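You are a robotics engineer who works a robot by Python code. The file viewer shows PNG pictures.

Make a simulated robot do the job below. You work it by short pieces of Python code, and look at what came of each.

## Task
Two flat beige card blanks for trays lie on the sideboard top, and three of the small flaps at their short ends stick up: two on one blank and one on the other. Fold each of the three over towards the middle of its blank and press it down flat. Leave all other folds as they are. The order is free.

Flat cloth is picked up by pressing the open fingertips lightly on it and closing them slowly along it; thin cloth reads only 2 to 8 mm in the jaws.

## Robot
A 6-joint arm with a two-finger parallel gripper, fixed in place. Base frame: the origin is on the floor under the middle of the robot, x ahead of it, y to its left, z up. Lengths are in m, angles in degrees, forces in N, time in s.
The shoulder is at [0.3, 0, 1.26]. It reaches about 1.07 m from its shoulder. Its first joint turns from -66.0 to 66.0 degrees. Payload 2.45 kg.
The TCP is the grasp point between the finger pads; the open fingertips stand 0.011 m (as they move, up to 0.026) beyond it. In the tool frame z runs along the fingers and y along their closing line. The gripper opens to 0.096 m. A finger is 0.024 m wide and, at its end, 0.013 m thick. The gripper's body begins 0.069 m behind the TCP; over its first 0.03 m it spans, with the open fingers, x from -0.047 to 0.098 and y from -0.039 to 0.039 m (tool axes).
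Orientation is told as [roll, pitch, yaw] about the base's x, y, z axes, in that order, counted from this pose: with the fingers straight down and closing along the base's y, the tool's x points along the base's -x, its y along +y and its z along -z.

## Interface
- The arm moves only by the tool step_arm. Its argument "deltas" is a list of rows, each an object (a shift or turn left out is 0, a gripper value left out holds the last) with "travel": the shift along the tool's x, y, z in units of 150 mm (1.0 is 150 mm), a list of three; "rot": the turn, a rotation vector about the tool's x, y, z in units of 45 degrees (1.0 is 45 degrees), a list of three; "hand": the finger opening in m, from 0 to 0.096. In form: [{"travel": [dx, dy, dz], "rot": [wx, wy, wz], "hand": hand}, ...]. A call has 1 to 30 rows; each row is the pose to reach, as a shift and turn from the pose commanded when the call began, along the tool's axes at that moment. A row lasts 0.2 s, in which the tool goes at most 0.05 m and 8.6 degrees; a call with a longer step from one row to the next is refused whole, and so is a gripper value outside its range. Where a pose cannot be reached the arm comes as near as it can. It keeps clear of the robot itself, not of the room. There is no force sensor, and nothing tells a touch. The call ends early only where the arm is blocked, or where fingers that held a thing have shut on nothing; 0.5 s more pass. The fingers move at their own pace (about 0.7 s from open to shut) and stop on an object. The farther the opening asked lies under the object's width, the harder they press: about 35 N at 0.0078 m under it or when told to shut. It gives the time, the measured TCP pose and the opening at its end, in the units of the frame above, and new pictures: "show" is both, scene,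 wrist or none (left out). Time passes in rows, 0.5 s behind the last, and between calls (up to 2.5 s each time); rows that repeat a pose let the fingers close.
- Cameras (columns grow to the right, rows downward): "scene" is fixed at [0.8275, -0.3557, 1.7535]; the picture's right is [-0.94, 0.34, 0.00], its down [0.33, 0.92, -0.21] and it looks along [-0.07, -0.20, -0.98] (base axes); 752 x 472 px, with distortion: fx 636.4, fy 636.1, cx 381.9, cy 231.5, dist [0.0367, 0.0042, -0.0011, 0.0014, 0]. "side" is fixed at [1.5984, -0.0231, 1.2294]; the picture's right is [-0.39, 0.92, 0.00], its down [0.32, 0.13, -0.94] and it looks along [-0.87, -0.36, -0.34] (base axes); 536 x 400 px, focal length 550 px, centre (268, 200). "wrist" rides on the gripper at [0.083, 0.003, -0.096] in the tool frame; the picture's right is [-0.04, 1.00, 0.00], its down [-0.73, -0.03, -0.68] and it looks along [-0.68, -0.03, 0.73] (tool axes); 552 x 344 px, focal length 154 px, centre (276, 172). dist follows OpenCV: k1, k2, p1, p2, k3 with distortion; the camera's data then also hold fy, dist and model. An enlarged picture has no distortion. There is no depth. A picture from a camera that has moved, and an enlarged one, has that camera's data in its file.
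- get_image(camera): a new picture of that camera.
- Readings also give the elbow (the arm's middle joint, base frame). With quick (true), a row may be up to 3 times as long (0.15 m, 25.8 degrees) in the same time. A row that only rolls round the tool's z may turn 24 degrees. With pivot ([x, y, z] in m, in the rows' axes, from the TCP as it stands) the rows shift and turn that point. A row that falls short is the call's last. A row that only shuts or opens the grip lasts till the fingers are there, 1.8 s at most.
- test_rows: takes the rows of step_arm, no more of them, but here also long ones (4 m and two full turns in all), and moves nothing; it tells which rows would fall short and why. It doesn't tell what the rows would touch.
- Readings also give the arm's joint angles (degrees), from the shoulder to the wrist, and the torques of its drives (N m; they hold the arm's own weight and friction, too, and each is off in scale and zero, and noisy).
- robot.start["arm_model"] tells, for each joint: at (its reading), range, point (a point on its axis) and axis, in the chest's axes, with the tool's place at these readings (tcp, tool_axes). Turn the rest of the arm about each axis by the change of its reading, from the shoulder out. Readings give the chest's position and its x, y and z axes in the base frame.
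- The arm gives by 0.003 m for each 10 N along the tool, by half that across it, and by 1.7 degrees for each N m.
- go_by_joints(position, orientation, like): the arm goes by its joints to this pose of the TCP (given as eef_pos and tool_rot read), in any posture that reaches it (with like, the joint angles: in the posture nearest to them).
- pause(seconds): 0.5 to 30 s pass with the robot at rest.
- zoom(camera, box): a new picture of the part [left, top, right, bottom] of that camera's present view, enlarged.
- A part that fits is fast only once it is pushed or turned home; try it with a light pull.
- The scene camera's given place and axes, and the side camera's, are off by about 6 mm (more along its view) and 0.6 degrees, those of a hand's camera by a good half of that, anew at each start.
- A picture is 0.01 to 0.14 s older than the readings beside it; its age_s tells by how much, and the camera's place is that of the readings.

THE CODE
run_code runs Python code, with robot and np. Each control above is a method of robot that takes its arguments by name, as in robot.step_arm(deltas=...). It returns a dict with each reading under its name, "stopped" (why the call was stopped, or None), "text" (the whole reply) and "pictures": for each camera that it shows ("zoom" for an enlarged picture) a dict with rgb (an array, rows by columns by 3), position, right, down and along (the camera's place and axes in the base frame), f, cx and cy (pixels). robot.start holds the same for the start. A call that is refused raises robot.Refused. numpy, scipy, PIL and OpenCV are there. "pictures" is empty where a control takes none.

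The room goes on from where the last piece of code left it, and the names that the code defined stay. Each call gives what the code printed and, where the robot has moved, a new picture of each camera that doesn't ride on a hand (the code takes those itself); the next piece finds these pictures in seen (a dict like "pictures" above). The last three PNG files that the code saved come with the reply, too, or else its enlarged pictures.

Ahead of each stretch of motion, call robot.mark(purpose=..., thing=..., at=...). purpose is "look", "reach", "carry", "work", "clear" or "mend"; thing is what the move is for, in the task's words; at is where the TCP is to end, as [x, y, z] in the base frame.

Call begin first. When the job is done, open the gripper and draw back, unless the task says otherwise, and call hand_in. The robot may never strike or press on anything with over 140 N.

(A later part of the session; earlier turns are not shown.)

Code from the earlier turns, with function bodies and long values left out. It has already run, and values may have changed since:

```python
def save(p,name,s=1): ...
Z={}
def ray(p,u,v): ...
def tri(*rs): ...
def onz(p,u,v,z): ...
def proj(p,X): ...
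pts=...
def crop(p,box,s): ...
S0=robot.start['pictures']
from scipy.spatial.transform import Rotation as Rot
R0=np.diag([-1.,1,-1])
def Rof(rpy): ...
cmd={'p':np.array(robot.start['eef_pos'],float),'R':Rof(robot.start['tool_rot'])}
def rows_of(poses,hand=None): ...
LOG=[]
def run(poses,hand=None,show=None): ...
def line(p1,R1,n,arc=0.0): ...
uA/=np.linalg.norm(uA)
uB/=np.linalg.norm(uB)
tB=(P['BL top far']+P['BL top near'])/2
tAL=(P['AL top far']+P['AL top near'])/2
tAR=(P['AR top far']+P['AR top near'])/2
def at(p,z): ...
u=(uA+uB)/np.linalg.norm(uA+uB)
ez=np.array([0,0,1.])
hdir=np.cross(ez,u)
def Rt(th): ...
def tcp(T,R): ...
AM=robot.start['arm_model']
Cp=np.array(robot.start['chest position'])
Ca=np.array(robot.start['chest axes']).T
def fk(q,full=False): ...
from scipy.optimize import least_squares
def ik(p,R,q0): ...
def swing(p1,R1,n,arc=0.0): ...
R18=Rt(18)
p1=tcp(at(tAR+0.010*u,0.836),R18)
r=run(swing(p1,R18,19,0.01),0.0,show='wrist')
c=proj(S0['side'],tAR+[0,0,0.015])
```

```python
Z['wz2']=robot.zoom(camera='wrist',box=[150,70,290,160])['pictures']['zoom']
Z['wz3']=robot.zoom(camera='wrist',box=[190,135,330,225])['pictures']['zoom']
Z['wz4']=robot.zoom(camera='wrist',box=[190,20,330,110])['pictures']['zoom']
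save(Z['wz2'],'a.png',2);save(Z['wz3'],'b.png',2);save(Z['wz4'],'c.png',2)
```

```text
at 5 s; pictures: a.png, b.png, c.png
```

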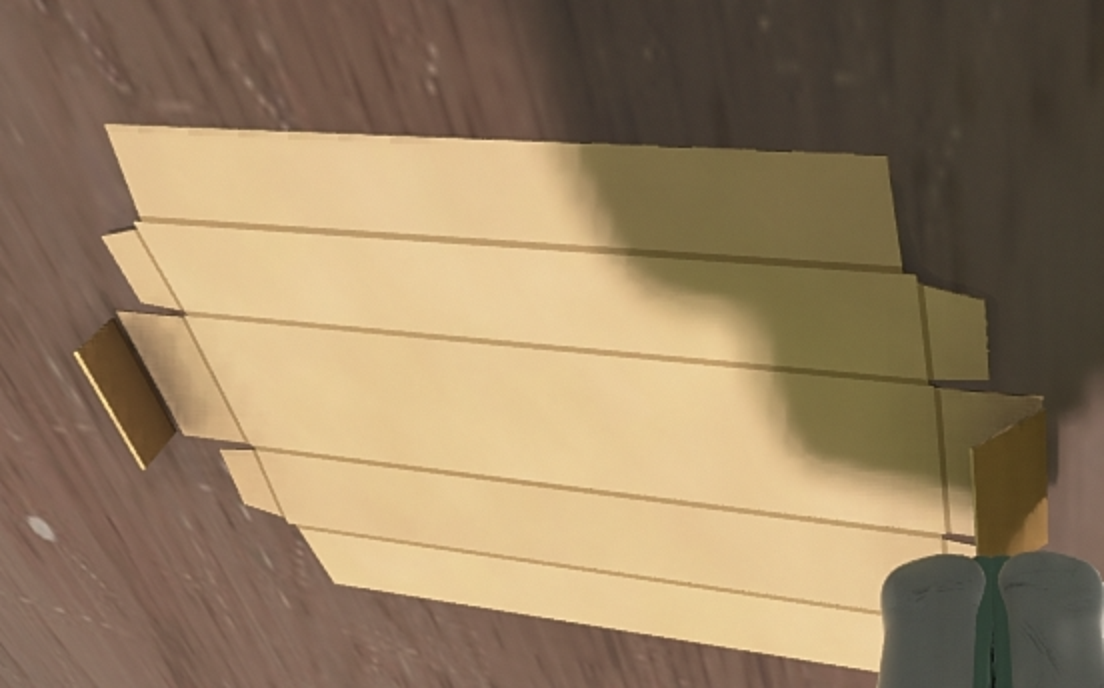

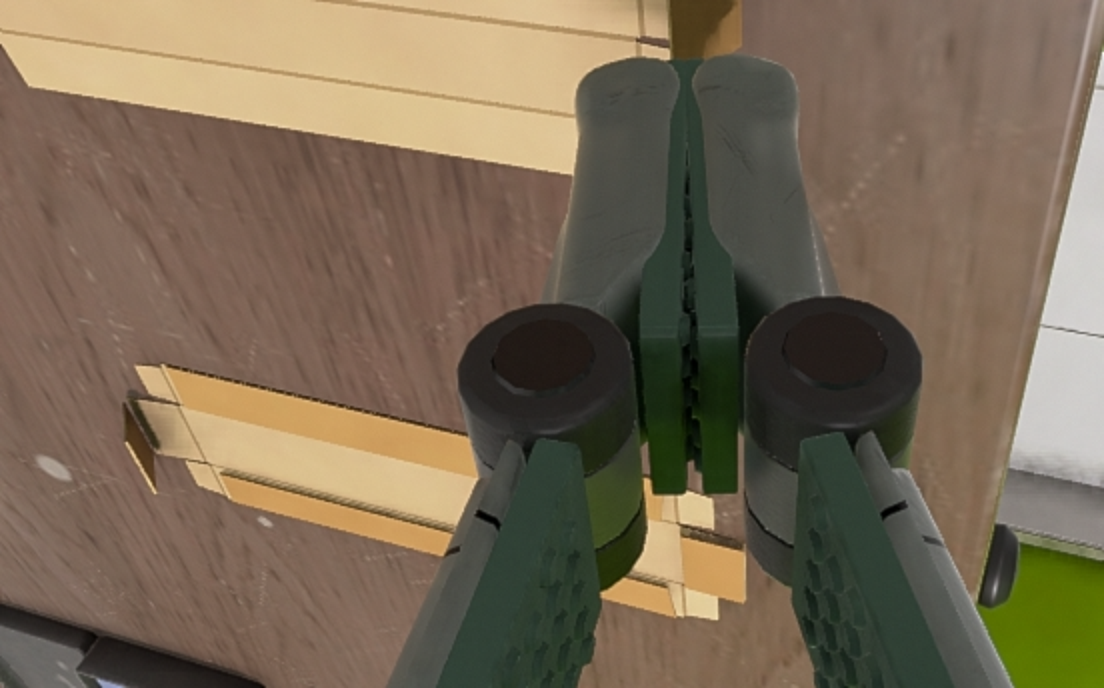

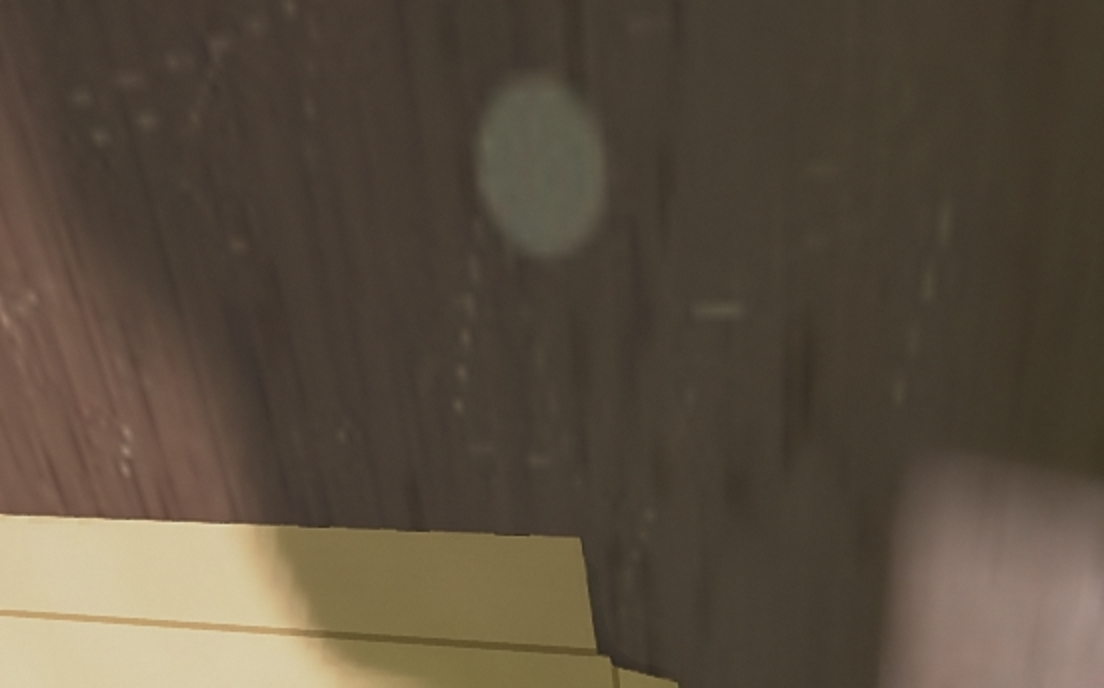

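```python
obs={k:[(a[0],a[1],a[2]),(b[0],b[1],b[2])] for k,(a,b) in pts.items()}
def add(k,n,x,y,s=2): obs.setdefault(k,[]).append((n,x/s,y/s))
add('A far-left corner','wz2',105,124);add('A near-left corner','wz2',334,583);add('A far-right','wz2',887,157)
add('AL top far','wz2',77,353);add('AL top near','wz2',144,469);add('AR top far','wz1',542,356);add('spot','wz4',541,165)
add('AL hinge near','wz2',180,434)
add('BL top near','wz3',155,493);add('BL top far','wz3',126,442);add('B tab near R','wz3',718,620);add('BR hinge near','wz3',745,602);add('B tab near L','wz3',199,486)
add('AR base far','wz2',933,384);add('AR base far','dR',392,168);add('AR base far','sA',500+(1046-720)/6,260+144/6,1)
add('AR base near','wz2',945,536);add('AR base near','dR',431,227);add('AR base near','sA',500+(864-720)/6,260+511/6,1)
add('AL base far','wz2',183,314);add('AL base far','dL',270,149);add('AL base far','sA',130+550/6,85+241/6,1)
add('AL base near','wz2',254,447);add('AL base near','dL',291,214);add('AL base near','sA',130+360/6,85+597/6,1)
add('spot2','wz3',52,467);add('spot2','S',193.5,302,1);add('spot2','D',36.5,296,1)
add('spot3','wz3',265,521);add('spot3','sB',172,248,1);add('spot3','dL',551,762)
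Z['S']=S0['scene'];Z['D']=S0['side']
flat=['A far-left corner','A near-left corner','A far-right','A near-right','AR base far','AR base near','AL base far','AL base near']
tab=['spot','spot2','spot3']
pose={0:(np.array(robot.start['eef_pos']),Rof(robot.start['tool_rot'])),1:(np.array(r['eef_pos']),Rof(r['tool_rot']))}
# picture, pose, kind, sx, sy, open, u, v, sigma(px)
fobs=[('g0',0,'cap',-1,-1,1,102,234,1),('g0',0,'cap',-1,1,1,926,397,1),('w0',0,'cap',1,-1,1,96,345,1),('w0',0,'cap',1,1,1,1011,325,1),
('d1',1,'cap',-1,-1,0,612,77,.7),('d1',1,'cap',-1,1,0,759,106,.7),('wz3',1,'cap',1,-1,0,545,355,1),('wz3',1,'cap',1,1,0,835,348,1),
('d1',1,'tip',-1,0,0,606,372,1.5),('wz3',1,'tip',1,0,0,685,60,1.5),
('w0',0,'tip',1,-1,1,289,149,2),('w0',0,'tip',-1,-1,1,319,238,2),('w0',0,'tip',1,1,1,803,132,2),('w0',0,'tip',-1,1,1,775,220,2),('g0',0,'tip',-1,-1,1,163,500,2),('g0',0,'tip',-1,1,1,797,640,2)]
def camof(p):
    if np.allclose(p['position'],S0['scene']['position']): return 0
    if np.allclose(p['position'],S0['side']['position']): return 1
    return 2
def corr(p,x=None):
    if x is None: x=XC
    i=camof(p);M=np.array([p['right'],p['down'],p['along']]).T
    q=dict(p);q['position']=p['position']+M@x[6*i:6*i+3]
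    M=M@Rot.from_rotvec(x[6*i+3:6*i+6]).as_matrix();q['right'],q['down'],q['along']=M.T
    return q
def BA(verbose=True):
    global XC,Q,G
    names=list(obs)
    def res(x):
        C={n:corr(Z[n],x) for n in set([o[0] for k in names for o in obs[k]]+[f[0] for f in fobs])}
        a,b,cc,co,px,zt,wo,ztab=x[18:26];X=x[26:].reshape(-1,3);out=[]
        for f in fobs:
            n,pi,kind,sx,sy,op,uu,vv,sg=f
            l=np.array([sx*a,sy*(b+op*wo),co if op else cc]) if kind=='cap' else np.array([sx*px,sy*op*wo,zt+op*(co-cc)])
            out+=list((proj(C[n],pose[pi][0]+pose[pi][1]@l)-[uu/2,vv/2])/sg)
        for k,Xk in zip(names,X):
            for n,uu,vv in obs[k]: out+=list((proj(C[n],Xk)-[uu,vv])/0.8)
            if k in flat: out.append((Xk[2]-ztab-0.0007)/0.0002)
            if k in tab: out.append((Xk[2]-ztab)/0.0002)
        out+=list(x[:18]/np.array([.006,.006,.009,.0105,.0105,.0105]*2+[.0035]*3+[.006]*3))
        out+=[(wo-0.048)/0.0005,(zt+co-cc-0.011)/0.001,(zt-0.0255)/0.001]
        return np.array(out)
    x0=np.r_[np.zeros(18),0.013,0.011,-0.02,-0.035,0.011,0.025,0.048,0.798,np.concatenate([tri(*[ray(Z[n],a,b) for n,a,b in obs[k]])[0] for k in names])]
    s=least_squares(res,x0,x_scale=0.001,loss='soft_l1');x=s.x
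    sd=np.sqrt(np.diag(np.linalg.inv(s.jac.T@s.jac)))
    XC=x[:18];G=x[18:26];Q=dict(zip(names,x[26:].reshape(-1,3)))
    print('rms',np.sqrt(np.mean(s.fun**2)),'max',np.abs(s.fun).max());print(XC.reshape(3,6));print('a,b,cc,co,px,zt,wo,ztab',G,sd[18:26]);print(s.fun[:2*len(fobs)].round(1))
    for k,e in zip(names,sd[26:].reshape(-1,3)): print(k,Q[k],e)
BA()
```

```text
rms 4.440760586696351 max 58.20853892729769
[[-0.0002  0.0075  0.0028  0.0106 -0.0017 -0.0197]
 [ 0.002   0.0004  0.0004  0.001   0.0005 -0.0019]
 [-0.0018 -0.0054  0.0068 -0.0036  0.0073 -0.0043]]
a,b,cc,co,px,zt,wo,ztab [ 0.0132  0.0122 -0.0211 -0.037   0.012   0.0257  0.0481  0.7983] [0.0005 0.0001 0.001  0.001  0.0005 0.0009 0.0003 0.001 ]
[ 2.7  1.1 -0.3 -1.5 -5.8 -0.   0.  -0.4 -0.6  1.5  0.6  0.2  0.9  0.5  0.2  0.4 -0.1 -0.2  0.1  0.8 -2.5 -2.5 -1.4 -1.4 -0.1 -1.9 -0.3  0.1 -0.3  0.5 -0.8
 -0.3]
A far-left corner [ 0.8506 -0.6532  0.799 ] [0.0005 0.0005 0.001 ]
A near-left corner [ 0.9081 -0.5952  0.799 ] [0.0005 0.0005 0.001 ]
A far-right [ 0.7608 -0.5638  0.7991] [0.0004 0.0004 0.001 ]
A near-right [ 0.8183 -0.5058  0.799 ] [0.0005 0.0004 0.001 ]
AL hinge near [ 0.901  -0.6301  0.7991] [0.0005 0.0006 0.001 ]
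AL top far [ 0.8819 -0.6411  0.8128] [0.0005 0.0006 0.001 ]
AL top near [ 0.8967 -0.6264  0.8128] [0.0005 0.0006 0.001 ]
AR hinge near [ 0.7836 -0.5133  0.7988] [0.0005 0.0004 0.001 ]
AR top far [ 0.7727 -0.5324  0.813 ] [0.0004 0.0003 0.001 ]
AR top near [ 0.788  -0.5173  0.8133] [0.0005 0.0004 0.001 ]
BL hinge near [ 1.0063 -0.5234  0.8003] [0.0006 0.0006 0.001 ]
BL top far [ 0.9846 -0.5328  0.8124] [0.0006 0.0006 0.001 ]
BL top near [ 0.9996 -0.5178  0.8123] [0.0006 0.0006 0.001 ]
BR hinge near [ 0.8889 -0.4073  0.801 ] [0.0006 0.0004 0.001 ]
BR hinge far [ 0.8731 -0.423   0.8006] [0.0006 0.0004 0.001 ]
B tab near R [ 0.9038 -0.4028  0.7992] [0.0006 0.0004 0.001 ]
B tab near L [ 1.0105 -0.5088  0.7991] [0.0006 0.0006 0.001 ]
spot [ 0.7366 -0.5894  0.7982] [0.0005 0.0004 0.001 ]
AR base far [ 0.7785 -0.5409  0.7991] [0.0004 0.0004 0.001 ]
AR base near [ 0.7957 -0.5235  0.7991] [0.0004 0.0004 0.001 ]
AL base far [ 0.8733 -0.6353  0.7991] [0.0005 0.0005 0.001 ]
AL base near [ 0.8905 -0.6179  0.799 ] [0.0005 0.0006 0.001 ]
spot2 [ 1.059  -0.5403  0.7983] [0.0012 0.0009 0.001 ]
spot3 [ 1.006  -0.4886  0.7984] [0.0006 0.0006 0.001 ]
at 5 s; pictures: none, as the robot has not moved
```

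```python
for k in obs:
    for o in list(obs[k]):
        e=proj(corr(Z[o[0]]),Q[k])-o[1:]
        if np.abs(e).max()>1.5: print(k,o,e)
        if np.abs(e).max()>6: obs[k].remove(o)
BA()
print()
for k in Q: print(k,'s %.4f h %.4f z %.4f'%(Q[k]@u,Q[k]@hdir,Q[k][2]))
T=pose[1][0]+pose[1][1][:,2]*G[5];print('tip',T@u,T@hdir,T[2])
```

```text
spot2 ('D', 36.5, 296.0) [46.5668 16.089 ]
rms 0.7537807300855973 max 5.764815798346461
[[-0.0001  0.0076  0.0028  0.0107 -0.0018 -0.0195]
 [ 0.0018  0.0002  0.0003  0.0008  0.0006 -0.0017]
 [-0.0018 -0.0054  0.0068 -0.0036  0.0073 -0.0043]]
a,b,cc,co,px,zt,wo,ztab [ 0.0132  0.0122 -0.0211 -0.037   0.012   0.0257  0.0481  0.7983] [0.0005 0.0001 0.001  0.001  0.0005 0.0009 0.0003 0.001 ]
[ 2.7  1.1 -0.3 -1.5 -5.8 -0.   0.  -0.4 -0.6  1.5  0.6  0.2  0.9  0.5  0.2  0.4 -0.1 -0.2  0.1  0.9 -2.5 -2.5 -1.4 -1.4 -0.1 -1.9 -0.3  0.1 -0.3  0.5 -0.8
 -0.3]
A far-left corner [ 0.8506 -0.6533  0.799 ] [0.0005 0.0005 0.001 ]
A near-left corner [ 0.9081 -0.5952  0.799 ] [0.0005 0.0005 0.001 ]
A far-right [ 0.7607 -0.5638  0.7991] [0.0004 0.0004 0.001 ]
A near-right [ 0.8183 -0.5058  0.799 ] [0.0005 0.0004 0.001 ]
AL hinge near [ 0.901  -0.6302  0.7991] [0.0005 0.0006 0.001 ]
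AL top far [ 0.8819 -0.6412  0.8128] [0.0005 0.0006 0.001 ]
AL top near [ 0.8967 -0.6264  0.8128] [0.0005 0.0006 0.001 ]
AR hinge near [ 0.7836 -0.5133  0.7987] [0.0005 0.0004 0.001 ]
AR top far [ 0.7727 -0.5324  0.813 ] [0.0004 0.0003 0.001 ]
AR top near [ 0.788  -0.5173  0.8133] [0.0005 0.0004 0.001 ]
BL hinge near [ 1.0064 -0.5235  0.8003] [0.0006 0.0006 0.001 ]
BL top far [ 0.9846 -0.5329  0.8125] [0.0006 0.0006 0.001 ]
BL top near [ 0.9997 -0.5179  0.8123] [0.0006 0.0006 0.001 ]
BR hinge near [ 0.8889 -0.4073  0.801 ] [0.0006 0.0004 0.001 ]
BR hinge far [ 0.8731 -0.423   0.8006] [0.0006 0.0004 0.001 ]
B tab near R [ 0.9039 -0.4029  0.7992] [0.0006 0.0004 0.001 ]
B tab near L [ 1.0105 -0.5089  0.7991] [0.0006 0.0006 0.001 ]
spot [ 0.7366 -0.5894  0.7982] [0.0005 0.0004 0.001 ]
AR base far [ 0.7785 -0.5409  0.7991] [0.0004 0.0004 0.001 ]
AR base near [ 0.7957 -0.5236  0.7991] [0.0004 0.0004 0.001 ]
AL base far [ 0.8733 -0.6353  0.799 ] [0.0005 0.0005 0.001 ]
AL base near [ 0.8904 -0.618   0.799 ] [0.0005 0.0006 0.001 ]
spot2 [ 1.059  -0.5402  0.7983] [0.0012 0.0009 0.001 ]
spot3 [ 1.006  -0.4887  0.7984] [0.0006 0.0006 0.001 ]

A far-left corner s -1.0612 h -0.1551 z 0.7990
A near-left corner s -1.0597 h -0.2368 z 0.7990
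A far-right s -0.9344 h -0.1530 z 0.7991
A near-right s -0.9330 h -0.2346 z 0.7990
AL hinge near s -1.0798 h -0.2073 z 0.7991
AL top far s -1.0744 h -0.1860 z 0.8128
AL top near s -1.0741 h -0.2068 z 0.8128
AR hinge near s -0.9141 h -0.2045 z 0.7987
AR top far s -0.9202 h -0.1834 z 0.8130
AR top near s -0.9200 h -0.2049 z 0.8133
BL hinge near s -1.0766 h -0.3572 z 0.8003
BL top far s -1.0683 h -0.3351 z 0.8125
BL top near s -1.0680 h -0.3563 z 0.8123
BR hinge near s -0.9114 h -0.3539 z 0.8010
BR hinge far s -0.9117 h -0.3316 z 0.8006
B tab near R s -0.9187 h -0.3677 z 0.7992
B tab near L s -1.0690 h -0.3703 z 0.7991
spot s -0.9360 h -0.1178 z 0.7982
AR base far s -0.9304 h -0.1817 z 0.7991
AR base near s -0.9299 h -0.2060 z 0.7991
AL base far s -1.0642 h -0.1838 z 0.7990
AL base near s -1.0637 h -0.2082 z 0.7990
spot2 s -1.1253 h -0.3834 z 0.7983
spot3 s -1.0514 h -0.3812 z 0.7984
tip -0.910160752113222 -0.19570908284462732 0.8368477758594268
at 5 s; pictures: none, as the robot has not moved
```

```python
OFF=np.array([0.0003,0.0003,0.0004])
def PT(s,h,z,R=None):
    R=R18 if R is None else R
    return (s*u+h*hdir+z*ez-0.0257*R[:,2]-OFF,R)
def tipof(r):
    T=np.array(r['eef_pos'])+Rof(r['tool_rot'])[:,2]*0.0257;return np.array([T@u,T@hdir,T[2]])
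def look(tag,X,wbox=[230,110,326,170]):
    c=proj(corr(S0['side']),X)
    Z['d'+tag]=robot.zoom(camera='side',box=[int(c[0]-45),int(c[1]-33),int(c[0]+45),int(c[1]+34)])['pictures']['zoom']
    Z['w'+tag]=robot.zoom(camera='wrist',box=wbox)['pictures']['zoom']
    crop(Z['d'+tag],(134,100,402,300),4).save('a.png');save(Z['w'+tag],'b.png',2)
hA=-0.194
path=[PT(s,hA,z) for s,z in [(-0.9115,0.832),(-0.9145,0.823),(-0.9172,0.8168),(-0.9196,0.8138),(-0.9224,0.8118),(-0.9248,0.8097),(-0.9268,0.8072),(-0.928,0.805),(-0.9283,0.804)]]
robot.mark(purpose='work',thing='fold over and press flat the near flap of the blank with two raised flaps',at=[float(x) for x in PT(-0.9283,hA,0.7995)[0]])
r=run(path);print(tipof(r))
XAR=-0.922*u+hA*hdir+0.808*ez
look('_2',XAR)
```

```text
t 7.1 stopped None cmd [ 0.7801 -0.5254  0.828 ] pos [0.78, -0.5253, 0.8285] rot [-17.8, -0.3, 44.2] w 0.0 
 q [47.9, 31.9, 0.0, 84.5, 0.9, -98.5, -91.8] tau [3.37, 22.59, -2.67, 7.63, 0.01, 1.63, 0.21]
[-0.9281 -0.1937  0.804 ]
at 7 s; pictures: scene, side, a.png, b.png
```

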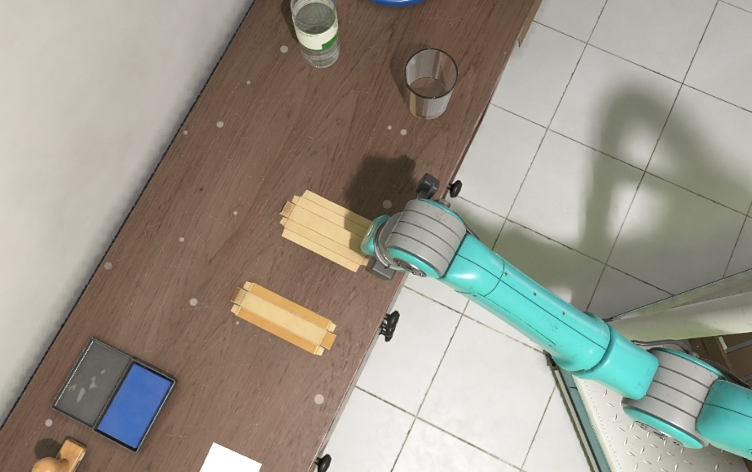

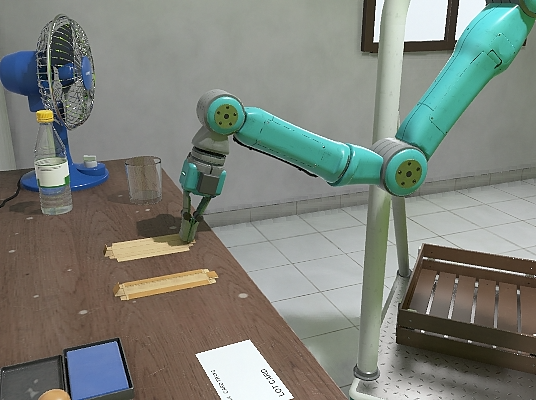

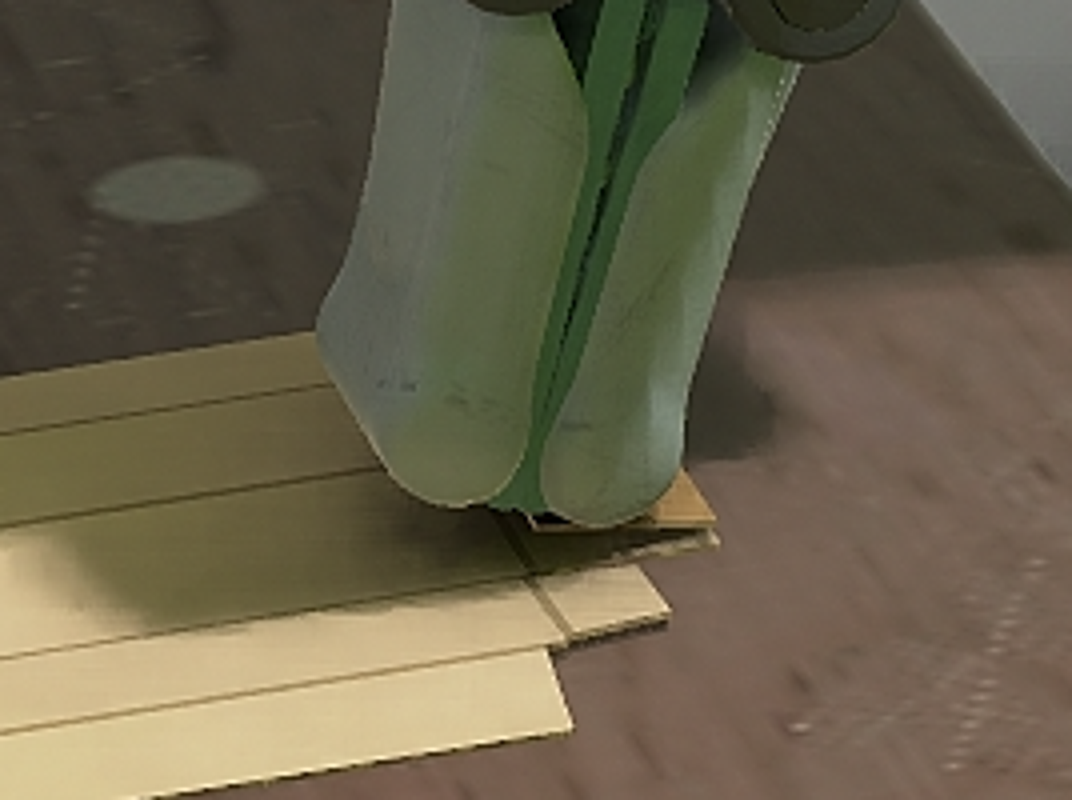

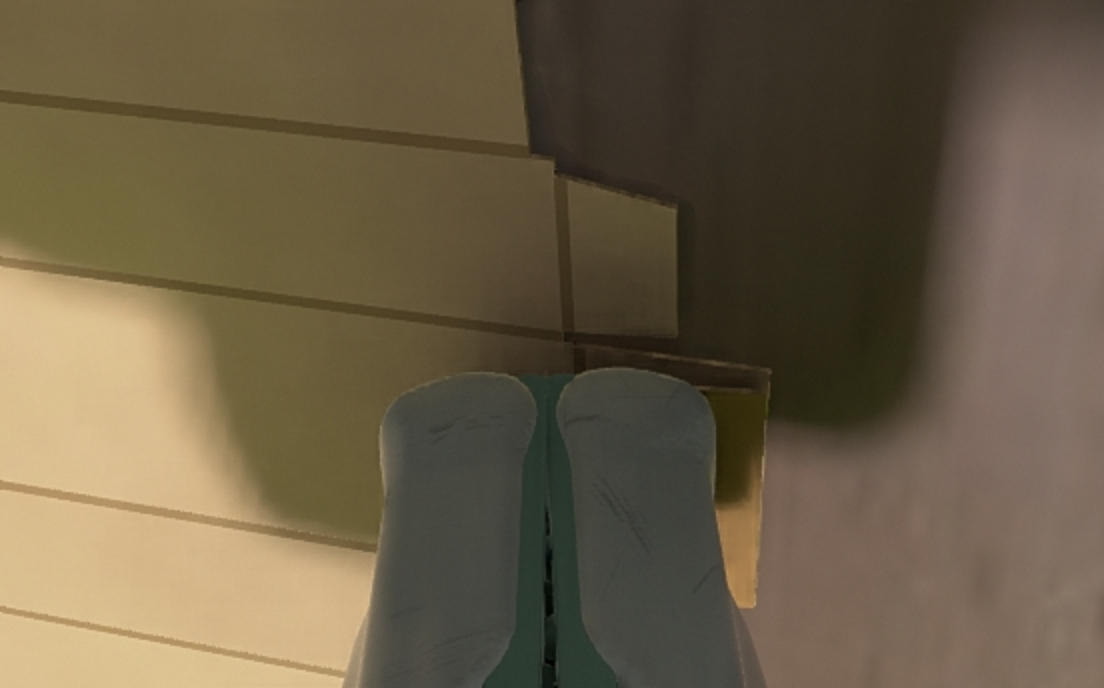

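```python
rfree=r
r=run([PT(-0.9283,hA,z) for z in (0.802,0.800,0.7985,0.798)]);print(tipof(r))
def force(r,r0):
    p,R,ax,pt=fk(r['joint angles'],True)
    J=np.array([np.cross(a,p+0.025*R[:,2]-b) for a,b in zip(ax,pt)])
    d=np.array(r['joint torques'])-np.array(r0['joint torques'])
    return -np.linalg.lstsq(J,d,rcond=None)[0],d
print(force(r,rfree))
look('_3',XAR)
```

```text
t 8.3 stopped None cmd [ 0.7801 -0.5254  0.822 ] pos [0.779, -0.5234, 0.8272] rot [-18.3, -0.2, 44.2] w 0.0 
 q [47.9, 31.5, 0.0, 84.7, 0.9, -97.8, -91.8] tau [3.78, 16.74, -3.18, 4.42, -0.04, 0.08, 0.08]
[-0.9263 -0.1943  0.8028]
(array([ 2.9936, -2.4991,  5.8927]), array([ 0.41, -5.85, -0.51, -3.21, -0.05, -1.55, -0.13]))
at 8 s; pictures: scene, side, a.png, b.png
```

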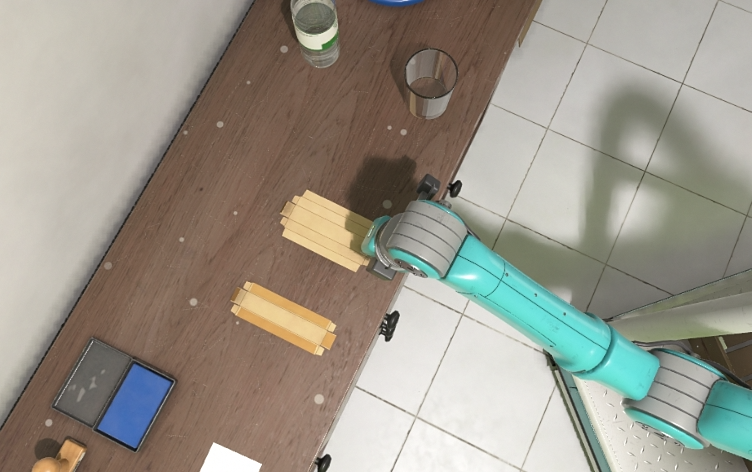

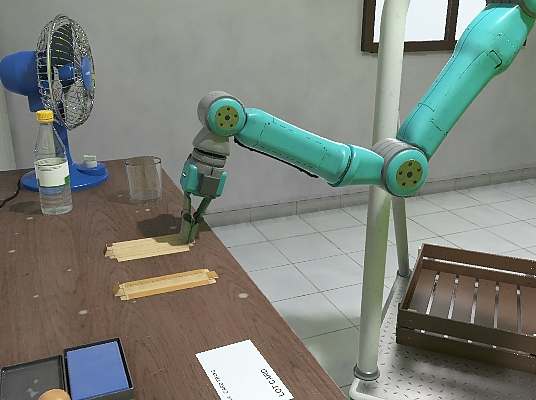

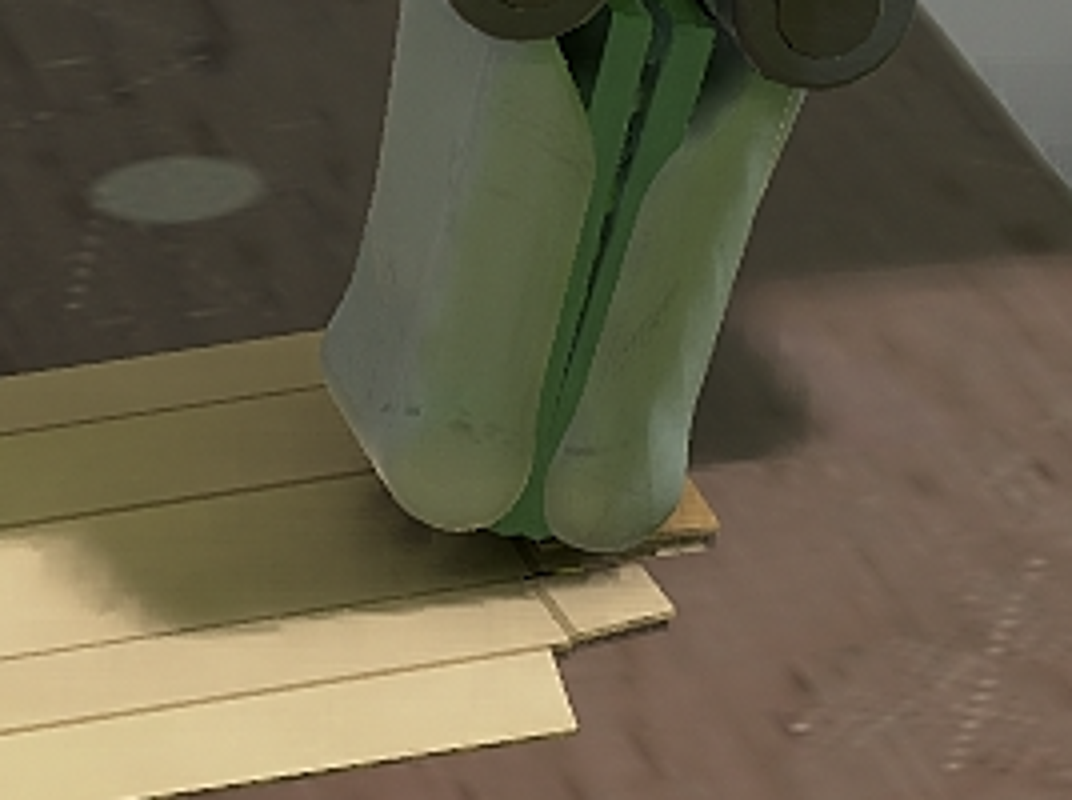

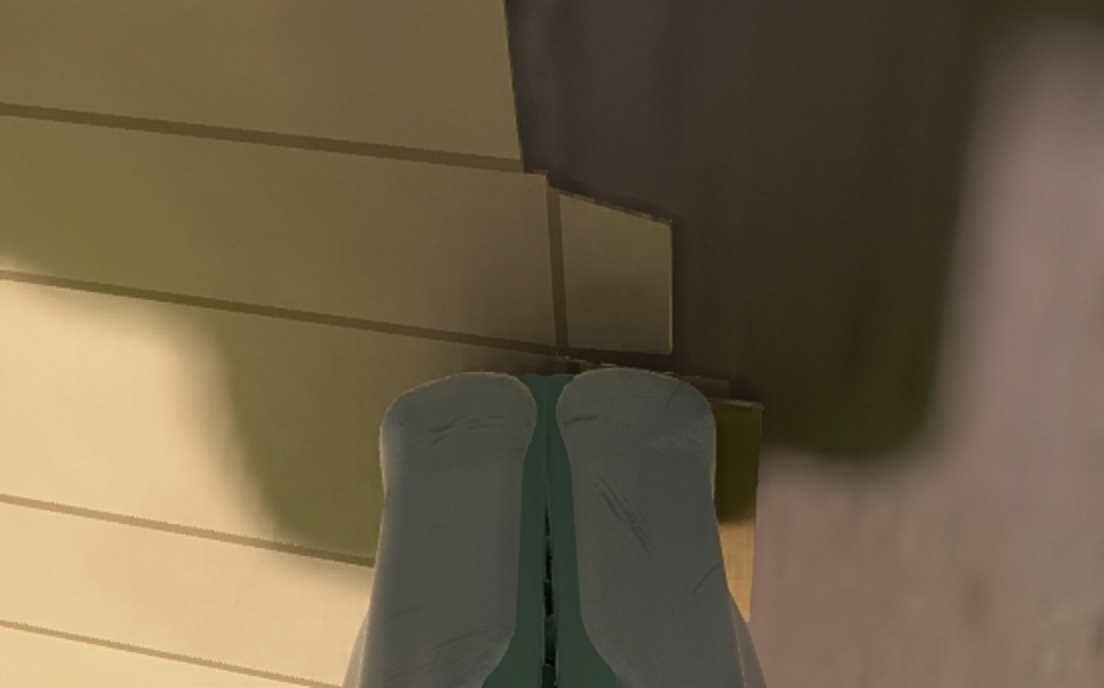

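```python
robot.mark(purpose='clear',thing='near flap of the blank with two raised flaps',at=[float(x) for x in PT(-0.932,hA,0.828)[0]])
r=run([PT(-0.9283,hA,0.803),PT(-0.9283,hA,0.810),PT(-0.929,hA,0.821),PT(-0.932,hA,0.828)]);print(tipof(r))
look('_4',XAR)
Z['sA4']=robot.zoom(camera='scene',box=[265,185,390,264])['pictures']['zoom'];save(Z['sA4'],'c.png',2)
```

```text
t 9.4 stopped None cmd [ 0.7827 -0.528   0.852 ] pos [0.7823, -0.5284, 0.8548] rot [-18.1, -0.2, 44.2] w 0.0 
 q [47.9, 33.4, 0.0, 85.6, 0.9, -100.9, -91.8] tau [3.13, 22.83, -1.38, 7.94, -0.23, 1.49, -0.16]
[-0.9321 -0.1932  0.8304]
at 9 s; pictures: scene, side, a.png, b.png, c.png
```

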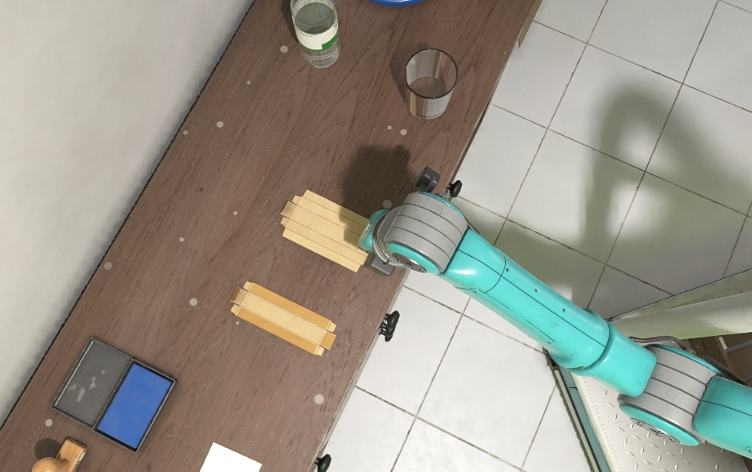

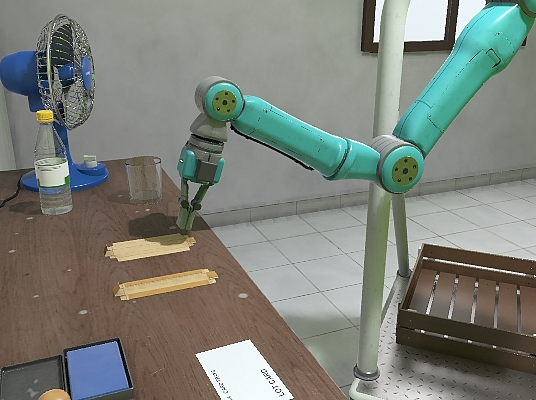

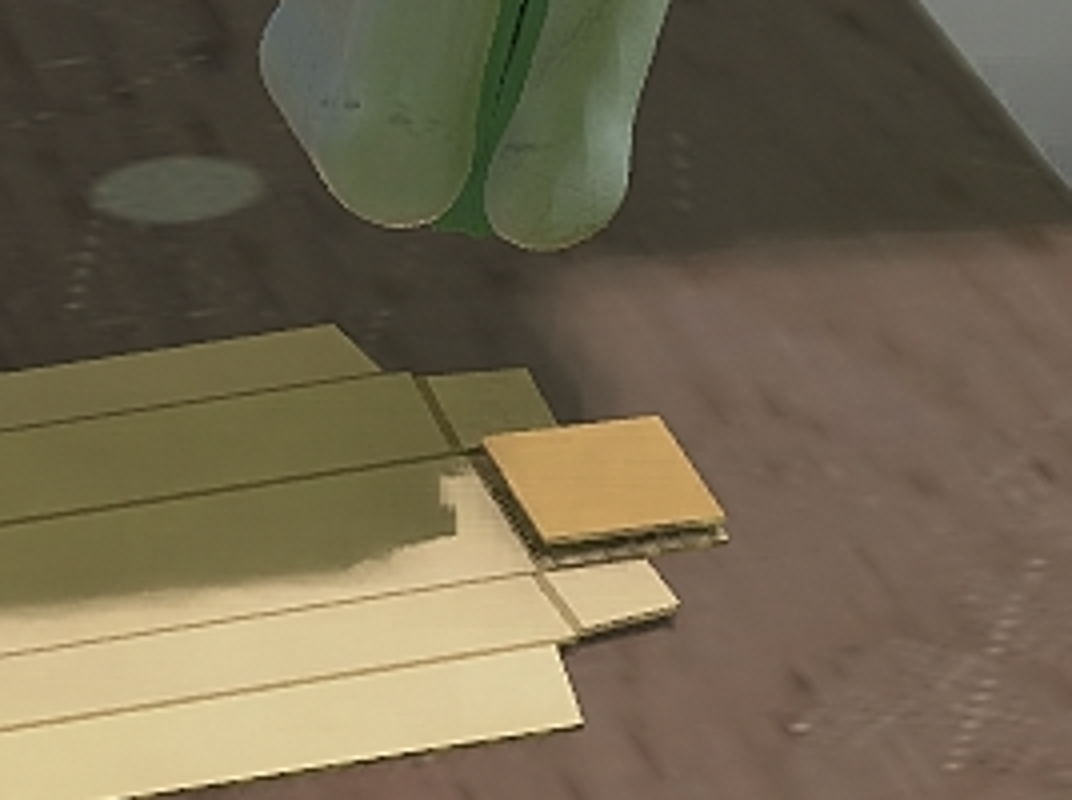

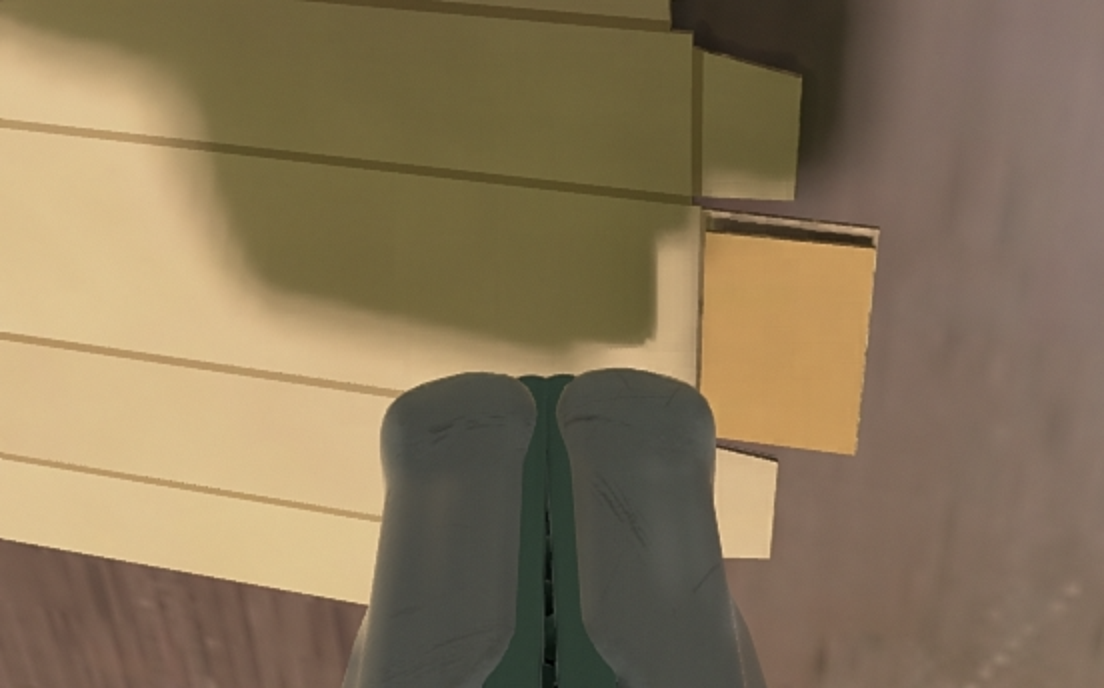

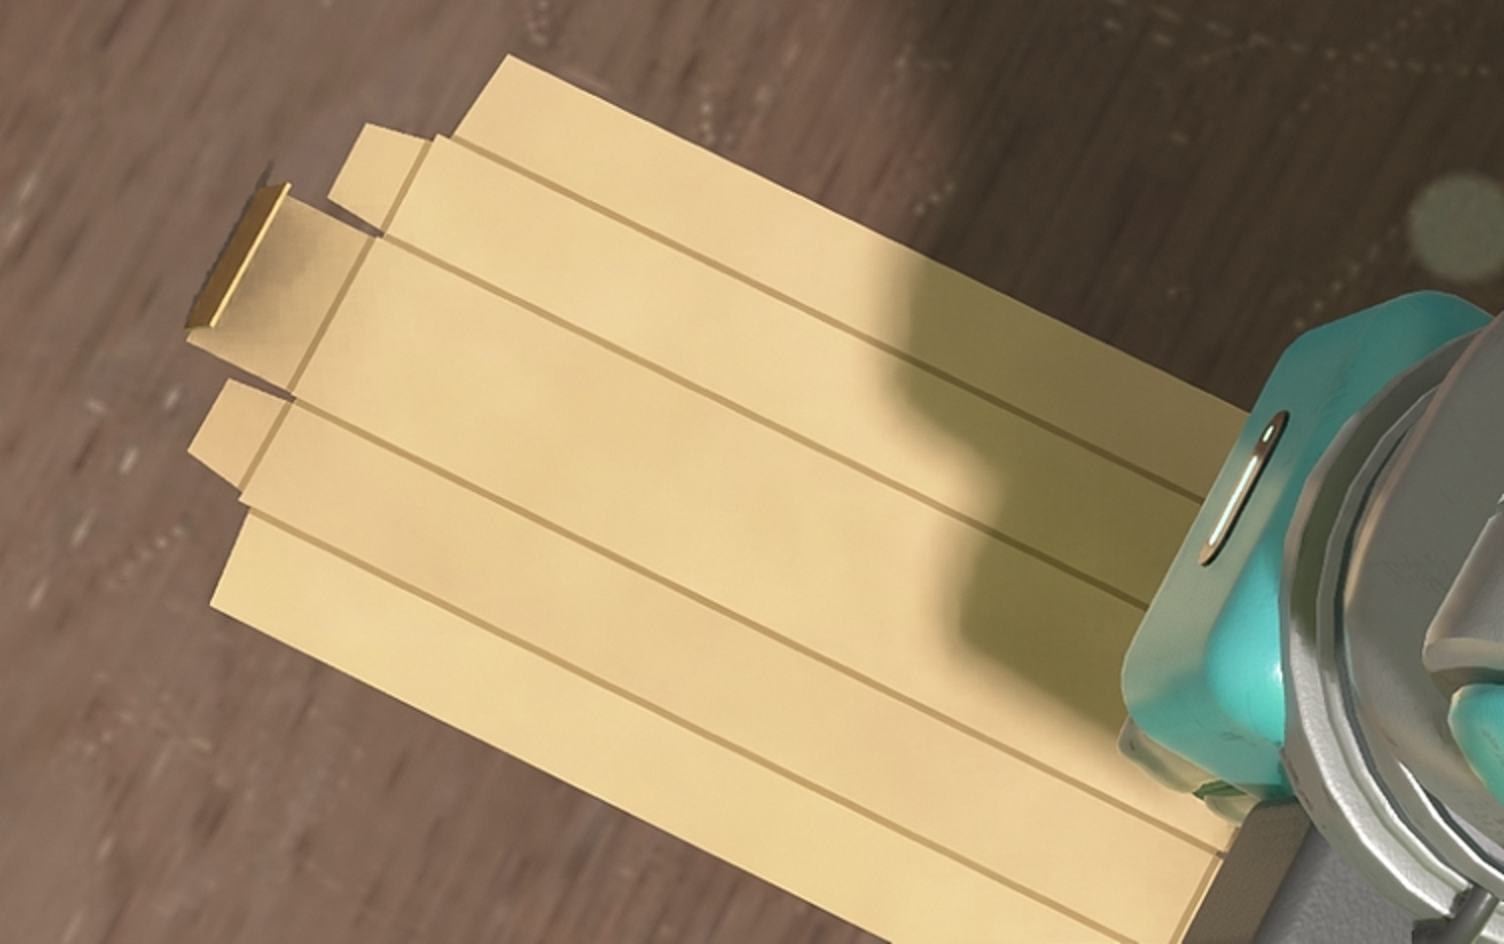

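```python
print(LOG[-2]['text']);print(LOG[-1]['text'])
g=robot.get_image(camera='wrist');print(g['text'])
sh=lambda X:np.array([X@u,X@hdir,X[2]])
c=corr(Z['sA4'])
for n,uv,z in [('top far',(289,184),0.8128),('top near',(212,326),0.8128),('hinge near',(187,339),0.799),('base far',(383,235),0.799),('base near',(295,399),0.799),('cornerF',(508,54),0.799),('cornerN',(210,604),0.799)]:
    print(n,sh(onz(c,uv[0]/2,uv[1]/2,z)))
print(g['pictures']['wrist']['position']-Z['w_4']['position'])
```

```text
t: 8.3
eef_pos: [0.779, -0.5234, 0.8272]
tool_rot: [-18.3, -0.2, 44.2]
gripper_width: 0.0
joint angles: [47.9, 31.5, 0.0, 84.7, 0.9, -97.8, -91.8]
joint torques: [3.78, 16.74, -3.18, 4.42, -0.04, 0.08, 0.08]
elbow: [0.4774, -0.1971, 0.899]
joints allow a turn about the tool's z of: [260.0, -80.0]
chest position: [0.3021, -0.0005, 1.2584]
chest axes: [[1.0, -0.0001, -0.0017], [0.0001, 1.0, 0.0005], [0.0017, -0.0005, 1.0]]
t: 9.4
eef_pos: [0.7823, -0.5284, 0.8548]
tool_rot: [-18.1, -0.2, 44.2]
gripper_width: 0.0
joint angles: [47.9, 33.4, 0.0, 85.6, 0.9, -100.9, -91.8]
joint torques: [3.13, 22.83, -1.38, 7.94, -0.23, 1.49, -0.16]
elbow: [0.4881, -0.2053, 0.9083]
joints allow a turn about the tool's z of: [260.0, -80.0]
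chest position: [0.3023, -0.0006, 1.2583]
chest axes: [[1.0, 0.0, -0.0018], [0.0, 1.0, 0.0007], [0.0018, -0.0007, 1.0]]
taken
top far [-1.0707 -0.1847  0.8128]
top near [-1.0704 -0.2055  0.8128]
hinge near [-1.076  -0.2063  0.799 ]
base far [-1.0601 -0.1827  0.799 ]
base near [-1.0597 -0.207   0.799 ]
cornerF [-1.0573 -0.1539  0.799 ]
cornerN [-1.0564 -0.2356  0.799 ]
[0. 0. 0.]
at 9 s; pictures: none, as the robot has not moved
```

```python
for tag,rr,uv in [('_2',LOG[1],(526,511)),('_3',LOG[2],(529,540)),('_4',LOG[3],(468,233))]:
    R=Rof(rr['tool_rot']);X=np.array(rr['eef_pos'])+R@np.array([-0.012,0,0.0257])
    print(tag,(proj(corr(Z['d'+tag]),X)-[134,100])*4,uv, 'fk',fk(rr['joint angles'])[0]-rr['eef_pos'])
```

```text
_2 [510.4791 514.5053] (526, 511) fk [-0.0011  0.0004  0.0036]
_3 [536.1221 528.3694] (529, 540) fk [-0.0002 -0.0013  0.0023]
_4 [442.0404 209.1171] (468, 233) fk [-0.0012  0.0011  0.0015]
at 9 s; pictures: none, as the robot has not moved
```

```python
OFF=np.array([0.0003,0.0003,0.0004])+0.001*u
hA=-0.195
path=[PT(s,hA,z) for s,z in [(-0.942,0.832),(-0.965,0.835),(-0.997,0.836),(-1.03,0.835),(-1.058,0.832),(-1.076,0.828),(-1.0835,0.823),(-1.0845,0.819)]]
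robot.mark(purpose='reach',thing='raised flap at the far end of the same blank',at=[float(x) for x in path[-1][0]])
r=run(path);print(tipof(r))
XAL=-1.070*u+hA*hdir+0.808*ez
look('_5',XAL)
```

```text
t 11.5 stopped None cmd [ 0.8903 -0.6375  0.843 ] pos [0.8892, -0.6376, 0.8444] rot [-18.1, -0.2, 44.2] w 0.0 
 q [47.5, 58.1, 0.0, 37.5, 0.8, -77.6, -91.7] tau [3.73, 31.07, -2.51, 9.76, -0.19, 1.51, 0.08]
[-1.0849 -0.1938  0.82  ]
at 11 s; pictures: scene, side, a.png, b.png
```

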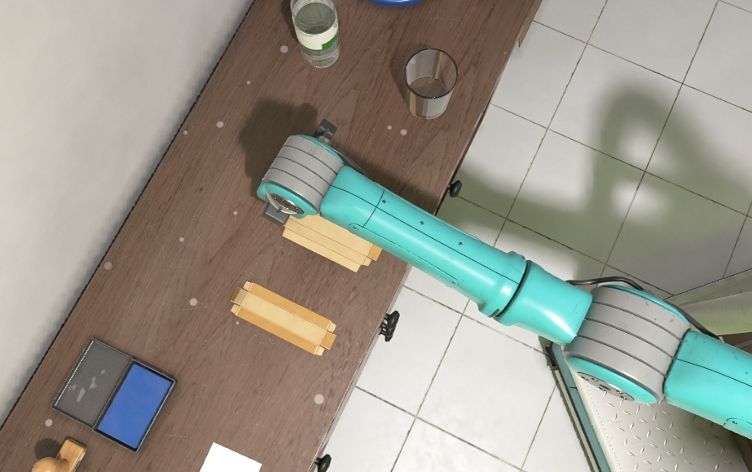

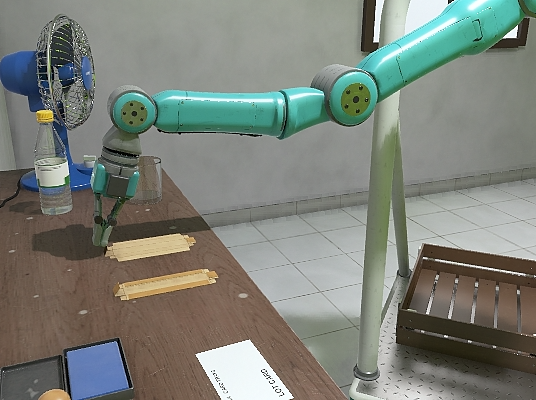

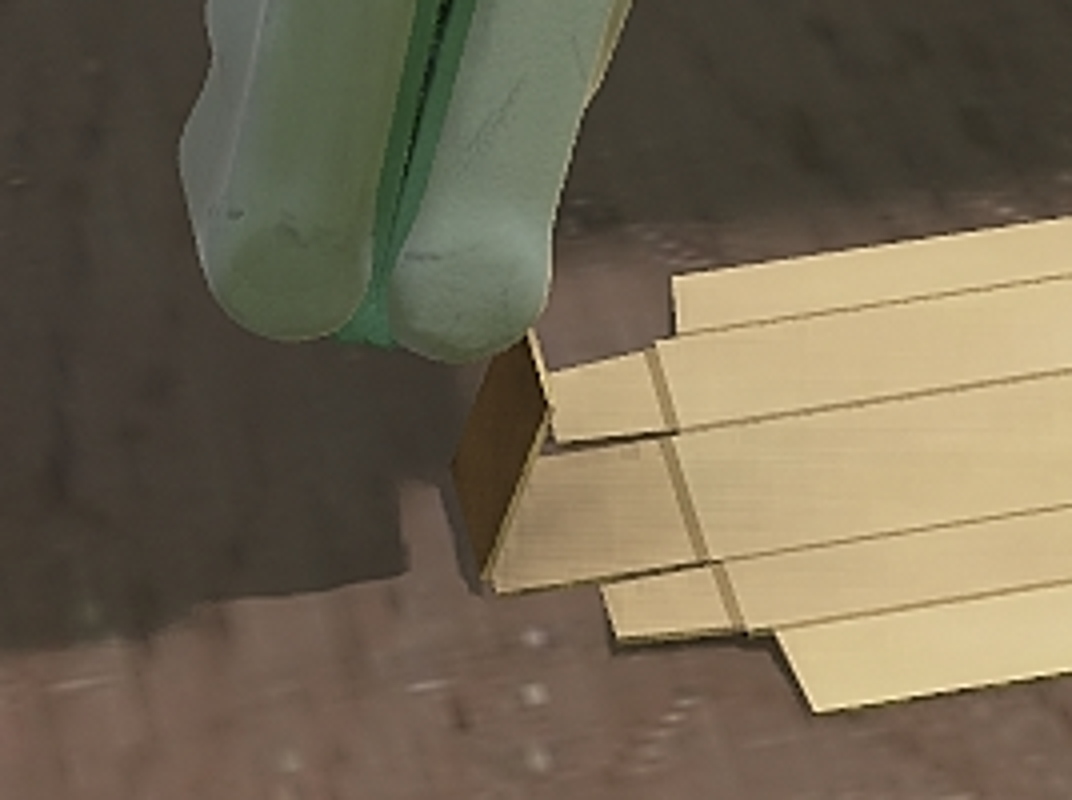

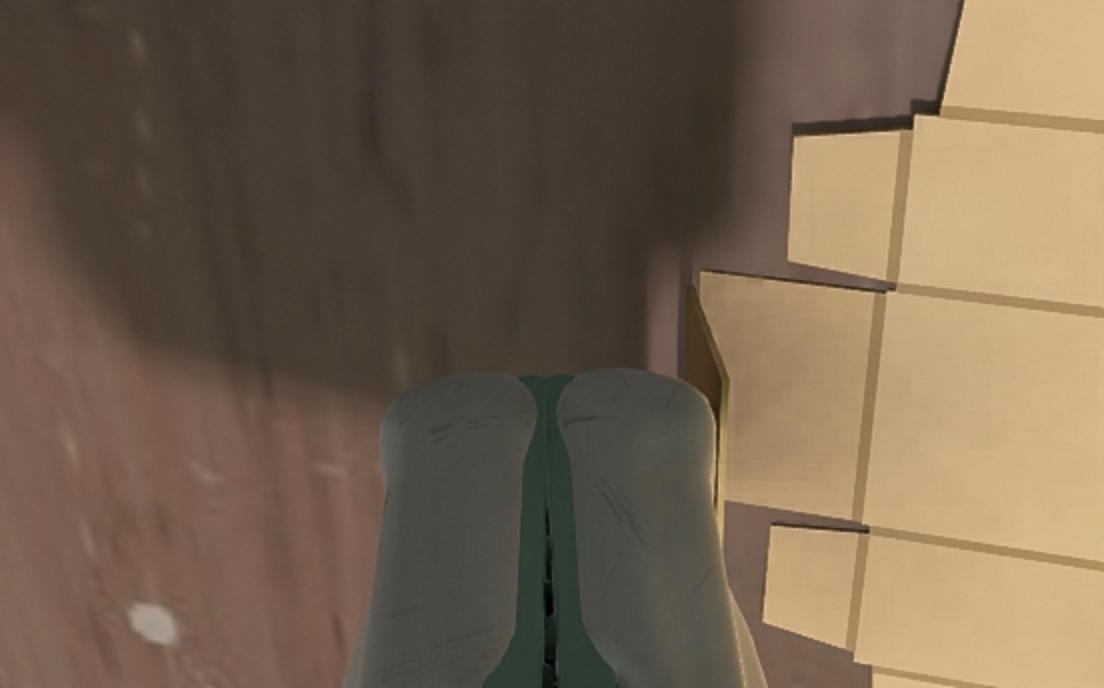

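```python
W3=lambda s,h,z:s*u+h*hdir+z*ez
def locate(r,tag,tipuv,wobs):
    R=Rof(r['tool_rot']);p=np.array(r['eef_pos']);cd=corr(Z['d'+tag]);cw=corr(Z['w'+tag])
    def f(d):
        o=list(((proj(cd,p+d+R@np.array([-0.012,0,0.0257]))-[134,100])*4-tipuv))
        for X,uv in wobs: o+=list((proj(cw,W3(*X)-d)*2-uv)/np.sqrt(len(wobs)))
        return np.array(o)
    s=least_squares(f,np.zeros(3),x_scale=0.001);print(s.fun.round(1));return tipof(r)+sh(s.x)
print(locate(r,'_5',(365,343),[((-1.0707,-0.1847,0.8128),(724,378)),((-1.0601,-0.1827,0.799),(893,287)),((-1.0597,-0.207,0.799),(866,530))]))
```

```text
[-16.2   0.1 -12.1  -1.1 -10.8  -2.9  -8.6  -2.2]
[-1.0843 -0.194   0.8205]
at 11 s; pictures: none, as the robot has not moved
```

```python
def stroke(hs,hz,L,phis,a=35,rr=0.0058):
    out=[]
    for ph in phis:
        f=np.radians(ph);A=np.radians(a)
        if ph>=a: C=L*np.array([np.cos(f),np.sin(f)])+rr*np.array([-np.sin(A),np.cos(A)])
        else: C=(L-rr*(A-f))*np.array([np.cos(f),np.sin(f)])+rr*np.array([-np.sin(f),np.cos(f)])
        out.append(np.array([hs,hz])+C+0.001*np.array([-np.sin(f),np.cos(f)])-[0.0082,0.0033])
    return out
st=stroke(-1.0752,0.7995,0.0143,[67,56,45,34,23,13,8]);print(np.array(st))
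OFF=OFF+np.array([0,0,0.0008])
path=[PT(-1.0832,hA,0.8165)]+[PT(s,hA,z) for s,z in st]
robot.mark(purpose='work',thing='fold over and press flat the far flap of the same blank',at=[float(x) for x in PT(st[-1][0],hA,0.798)[0]])
r=run(path);print(tipof(r))
look('_6',XAL)
```

```text
[[-1.0821  0.8145]
 [-1.0796  0.8134]
 [-1.0773  0.8118]
 [-1.0754  0.8098]
 [-1.074   0.8076]
 [-1.0732  0.8055]
 [-1.0729  0.8045]]
t 13.4 stopped None cmd [ 0.8822 -0.6291  0.8278] pos [0.8808, -0.6289, 0.8287] rot [-18.1, -0.1, 44.2] w 0.0 
 q [47.5, 55.2, 0.0, 41.0, 0.8, -78.0, -91.7] tau [3.38, 28.32, -1.82, 9.45, -0.53, 1.06, 0.13]
[-1.0728 -0.1938  0.8043]
at 13 s; pictures: scene, side, a.png, b.png
```

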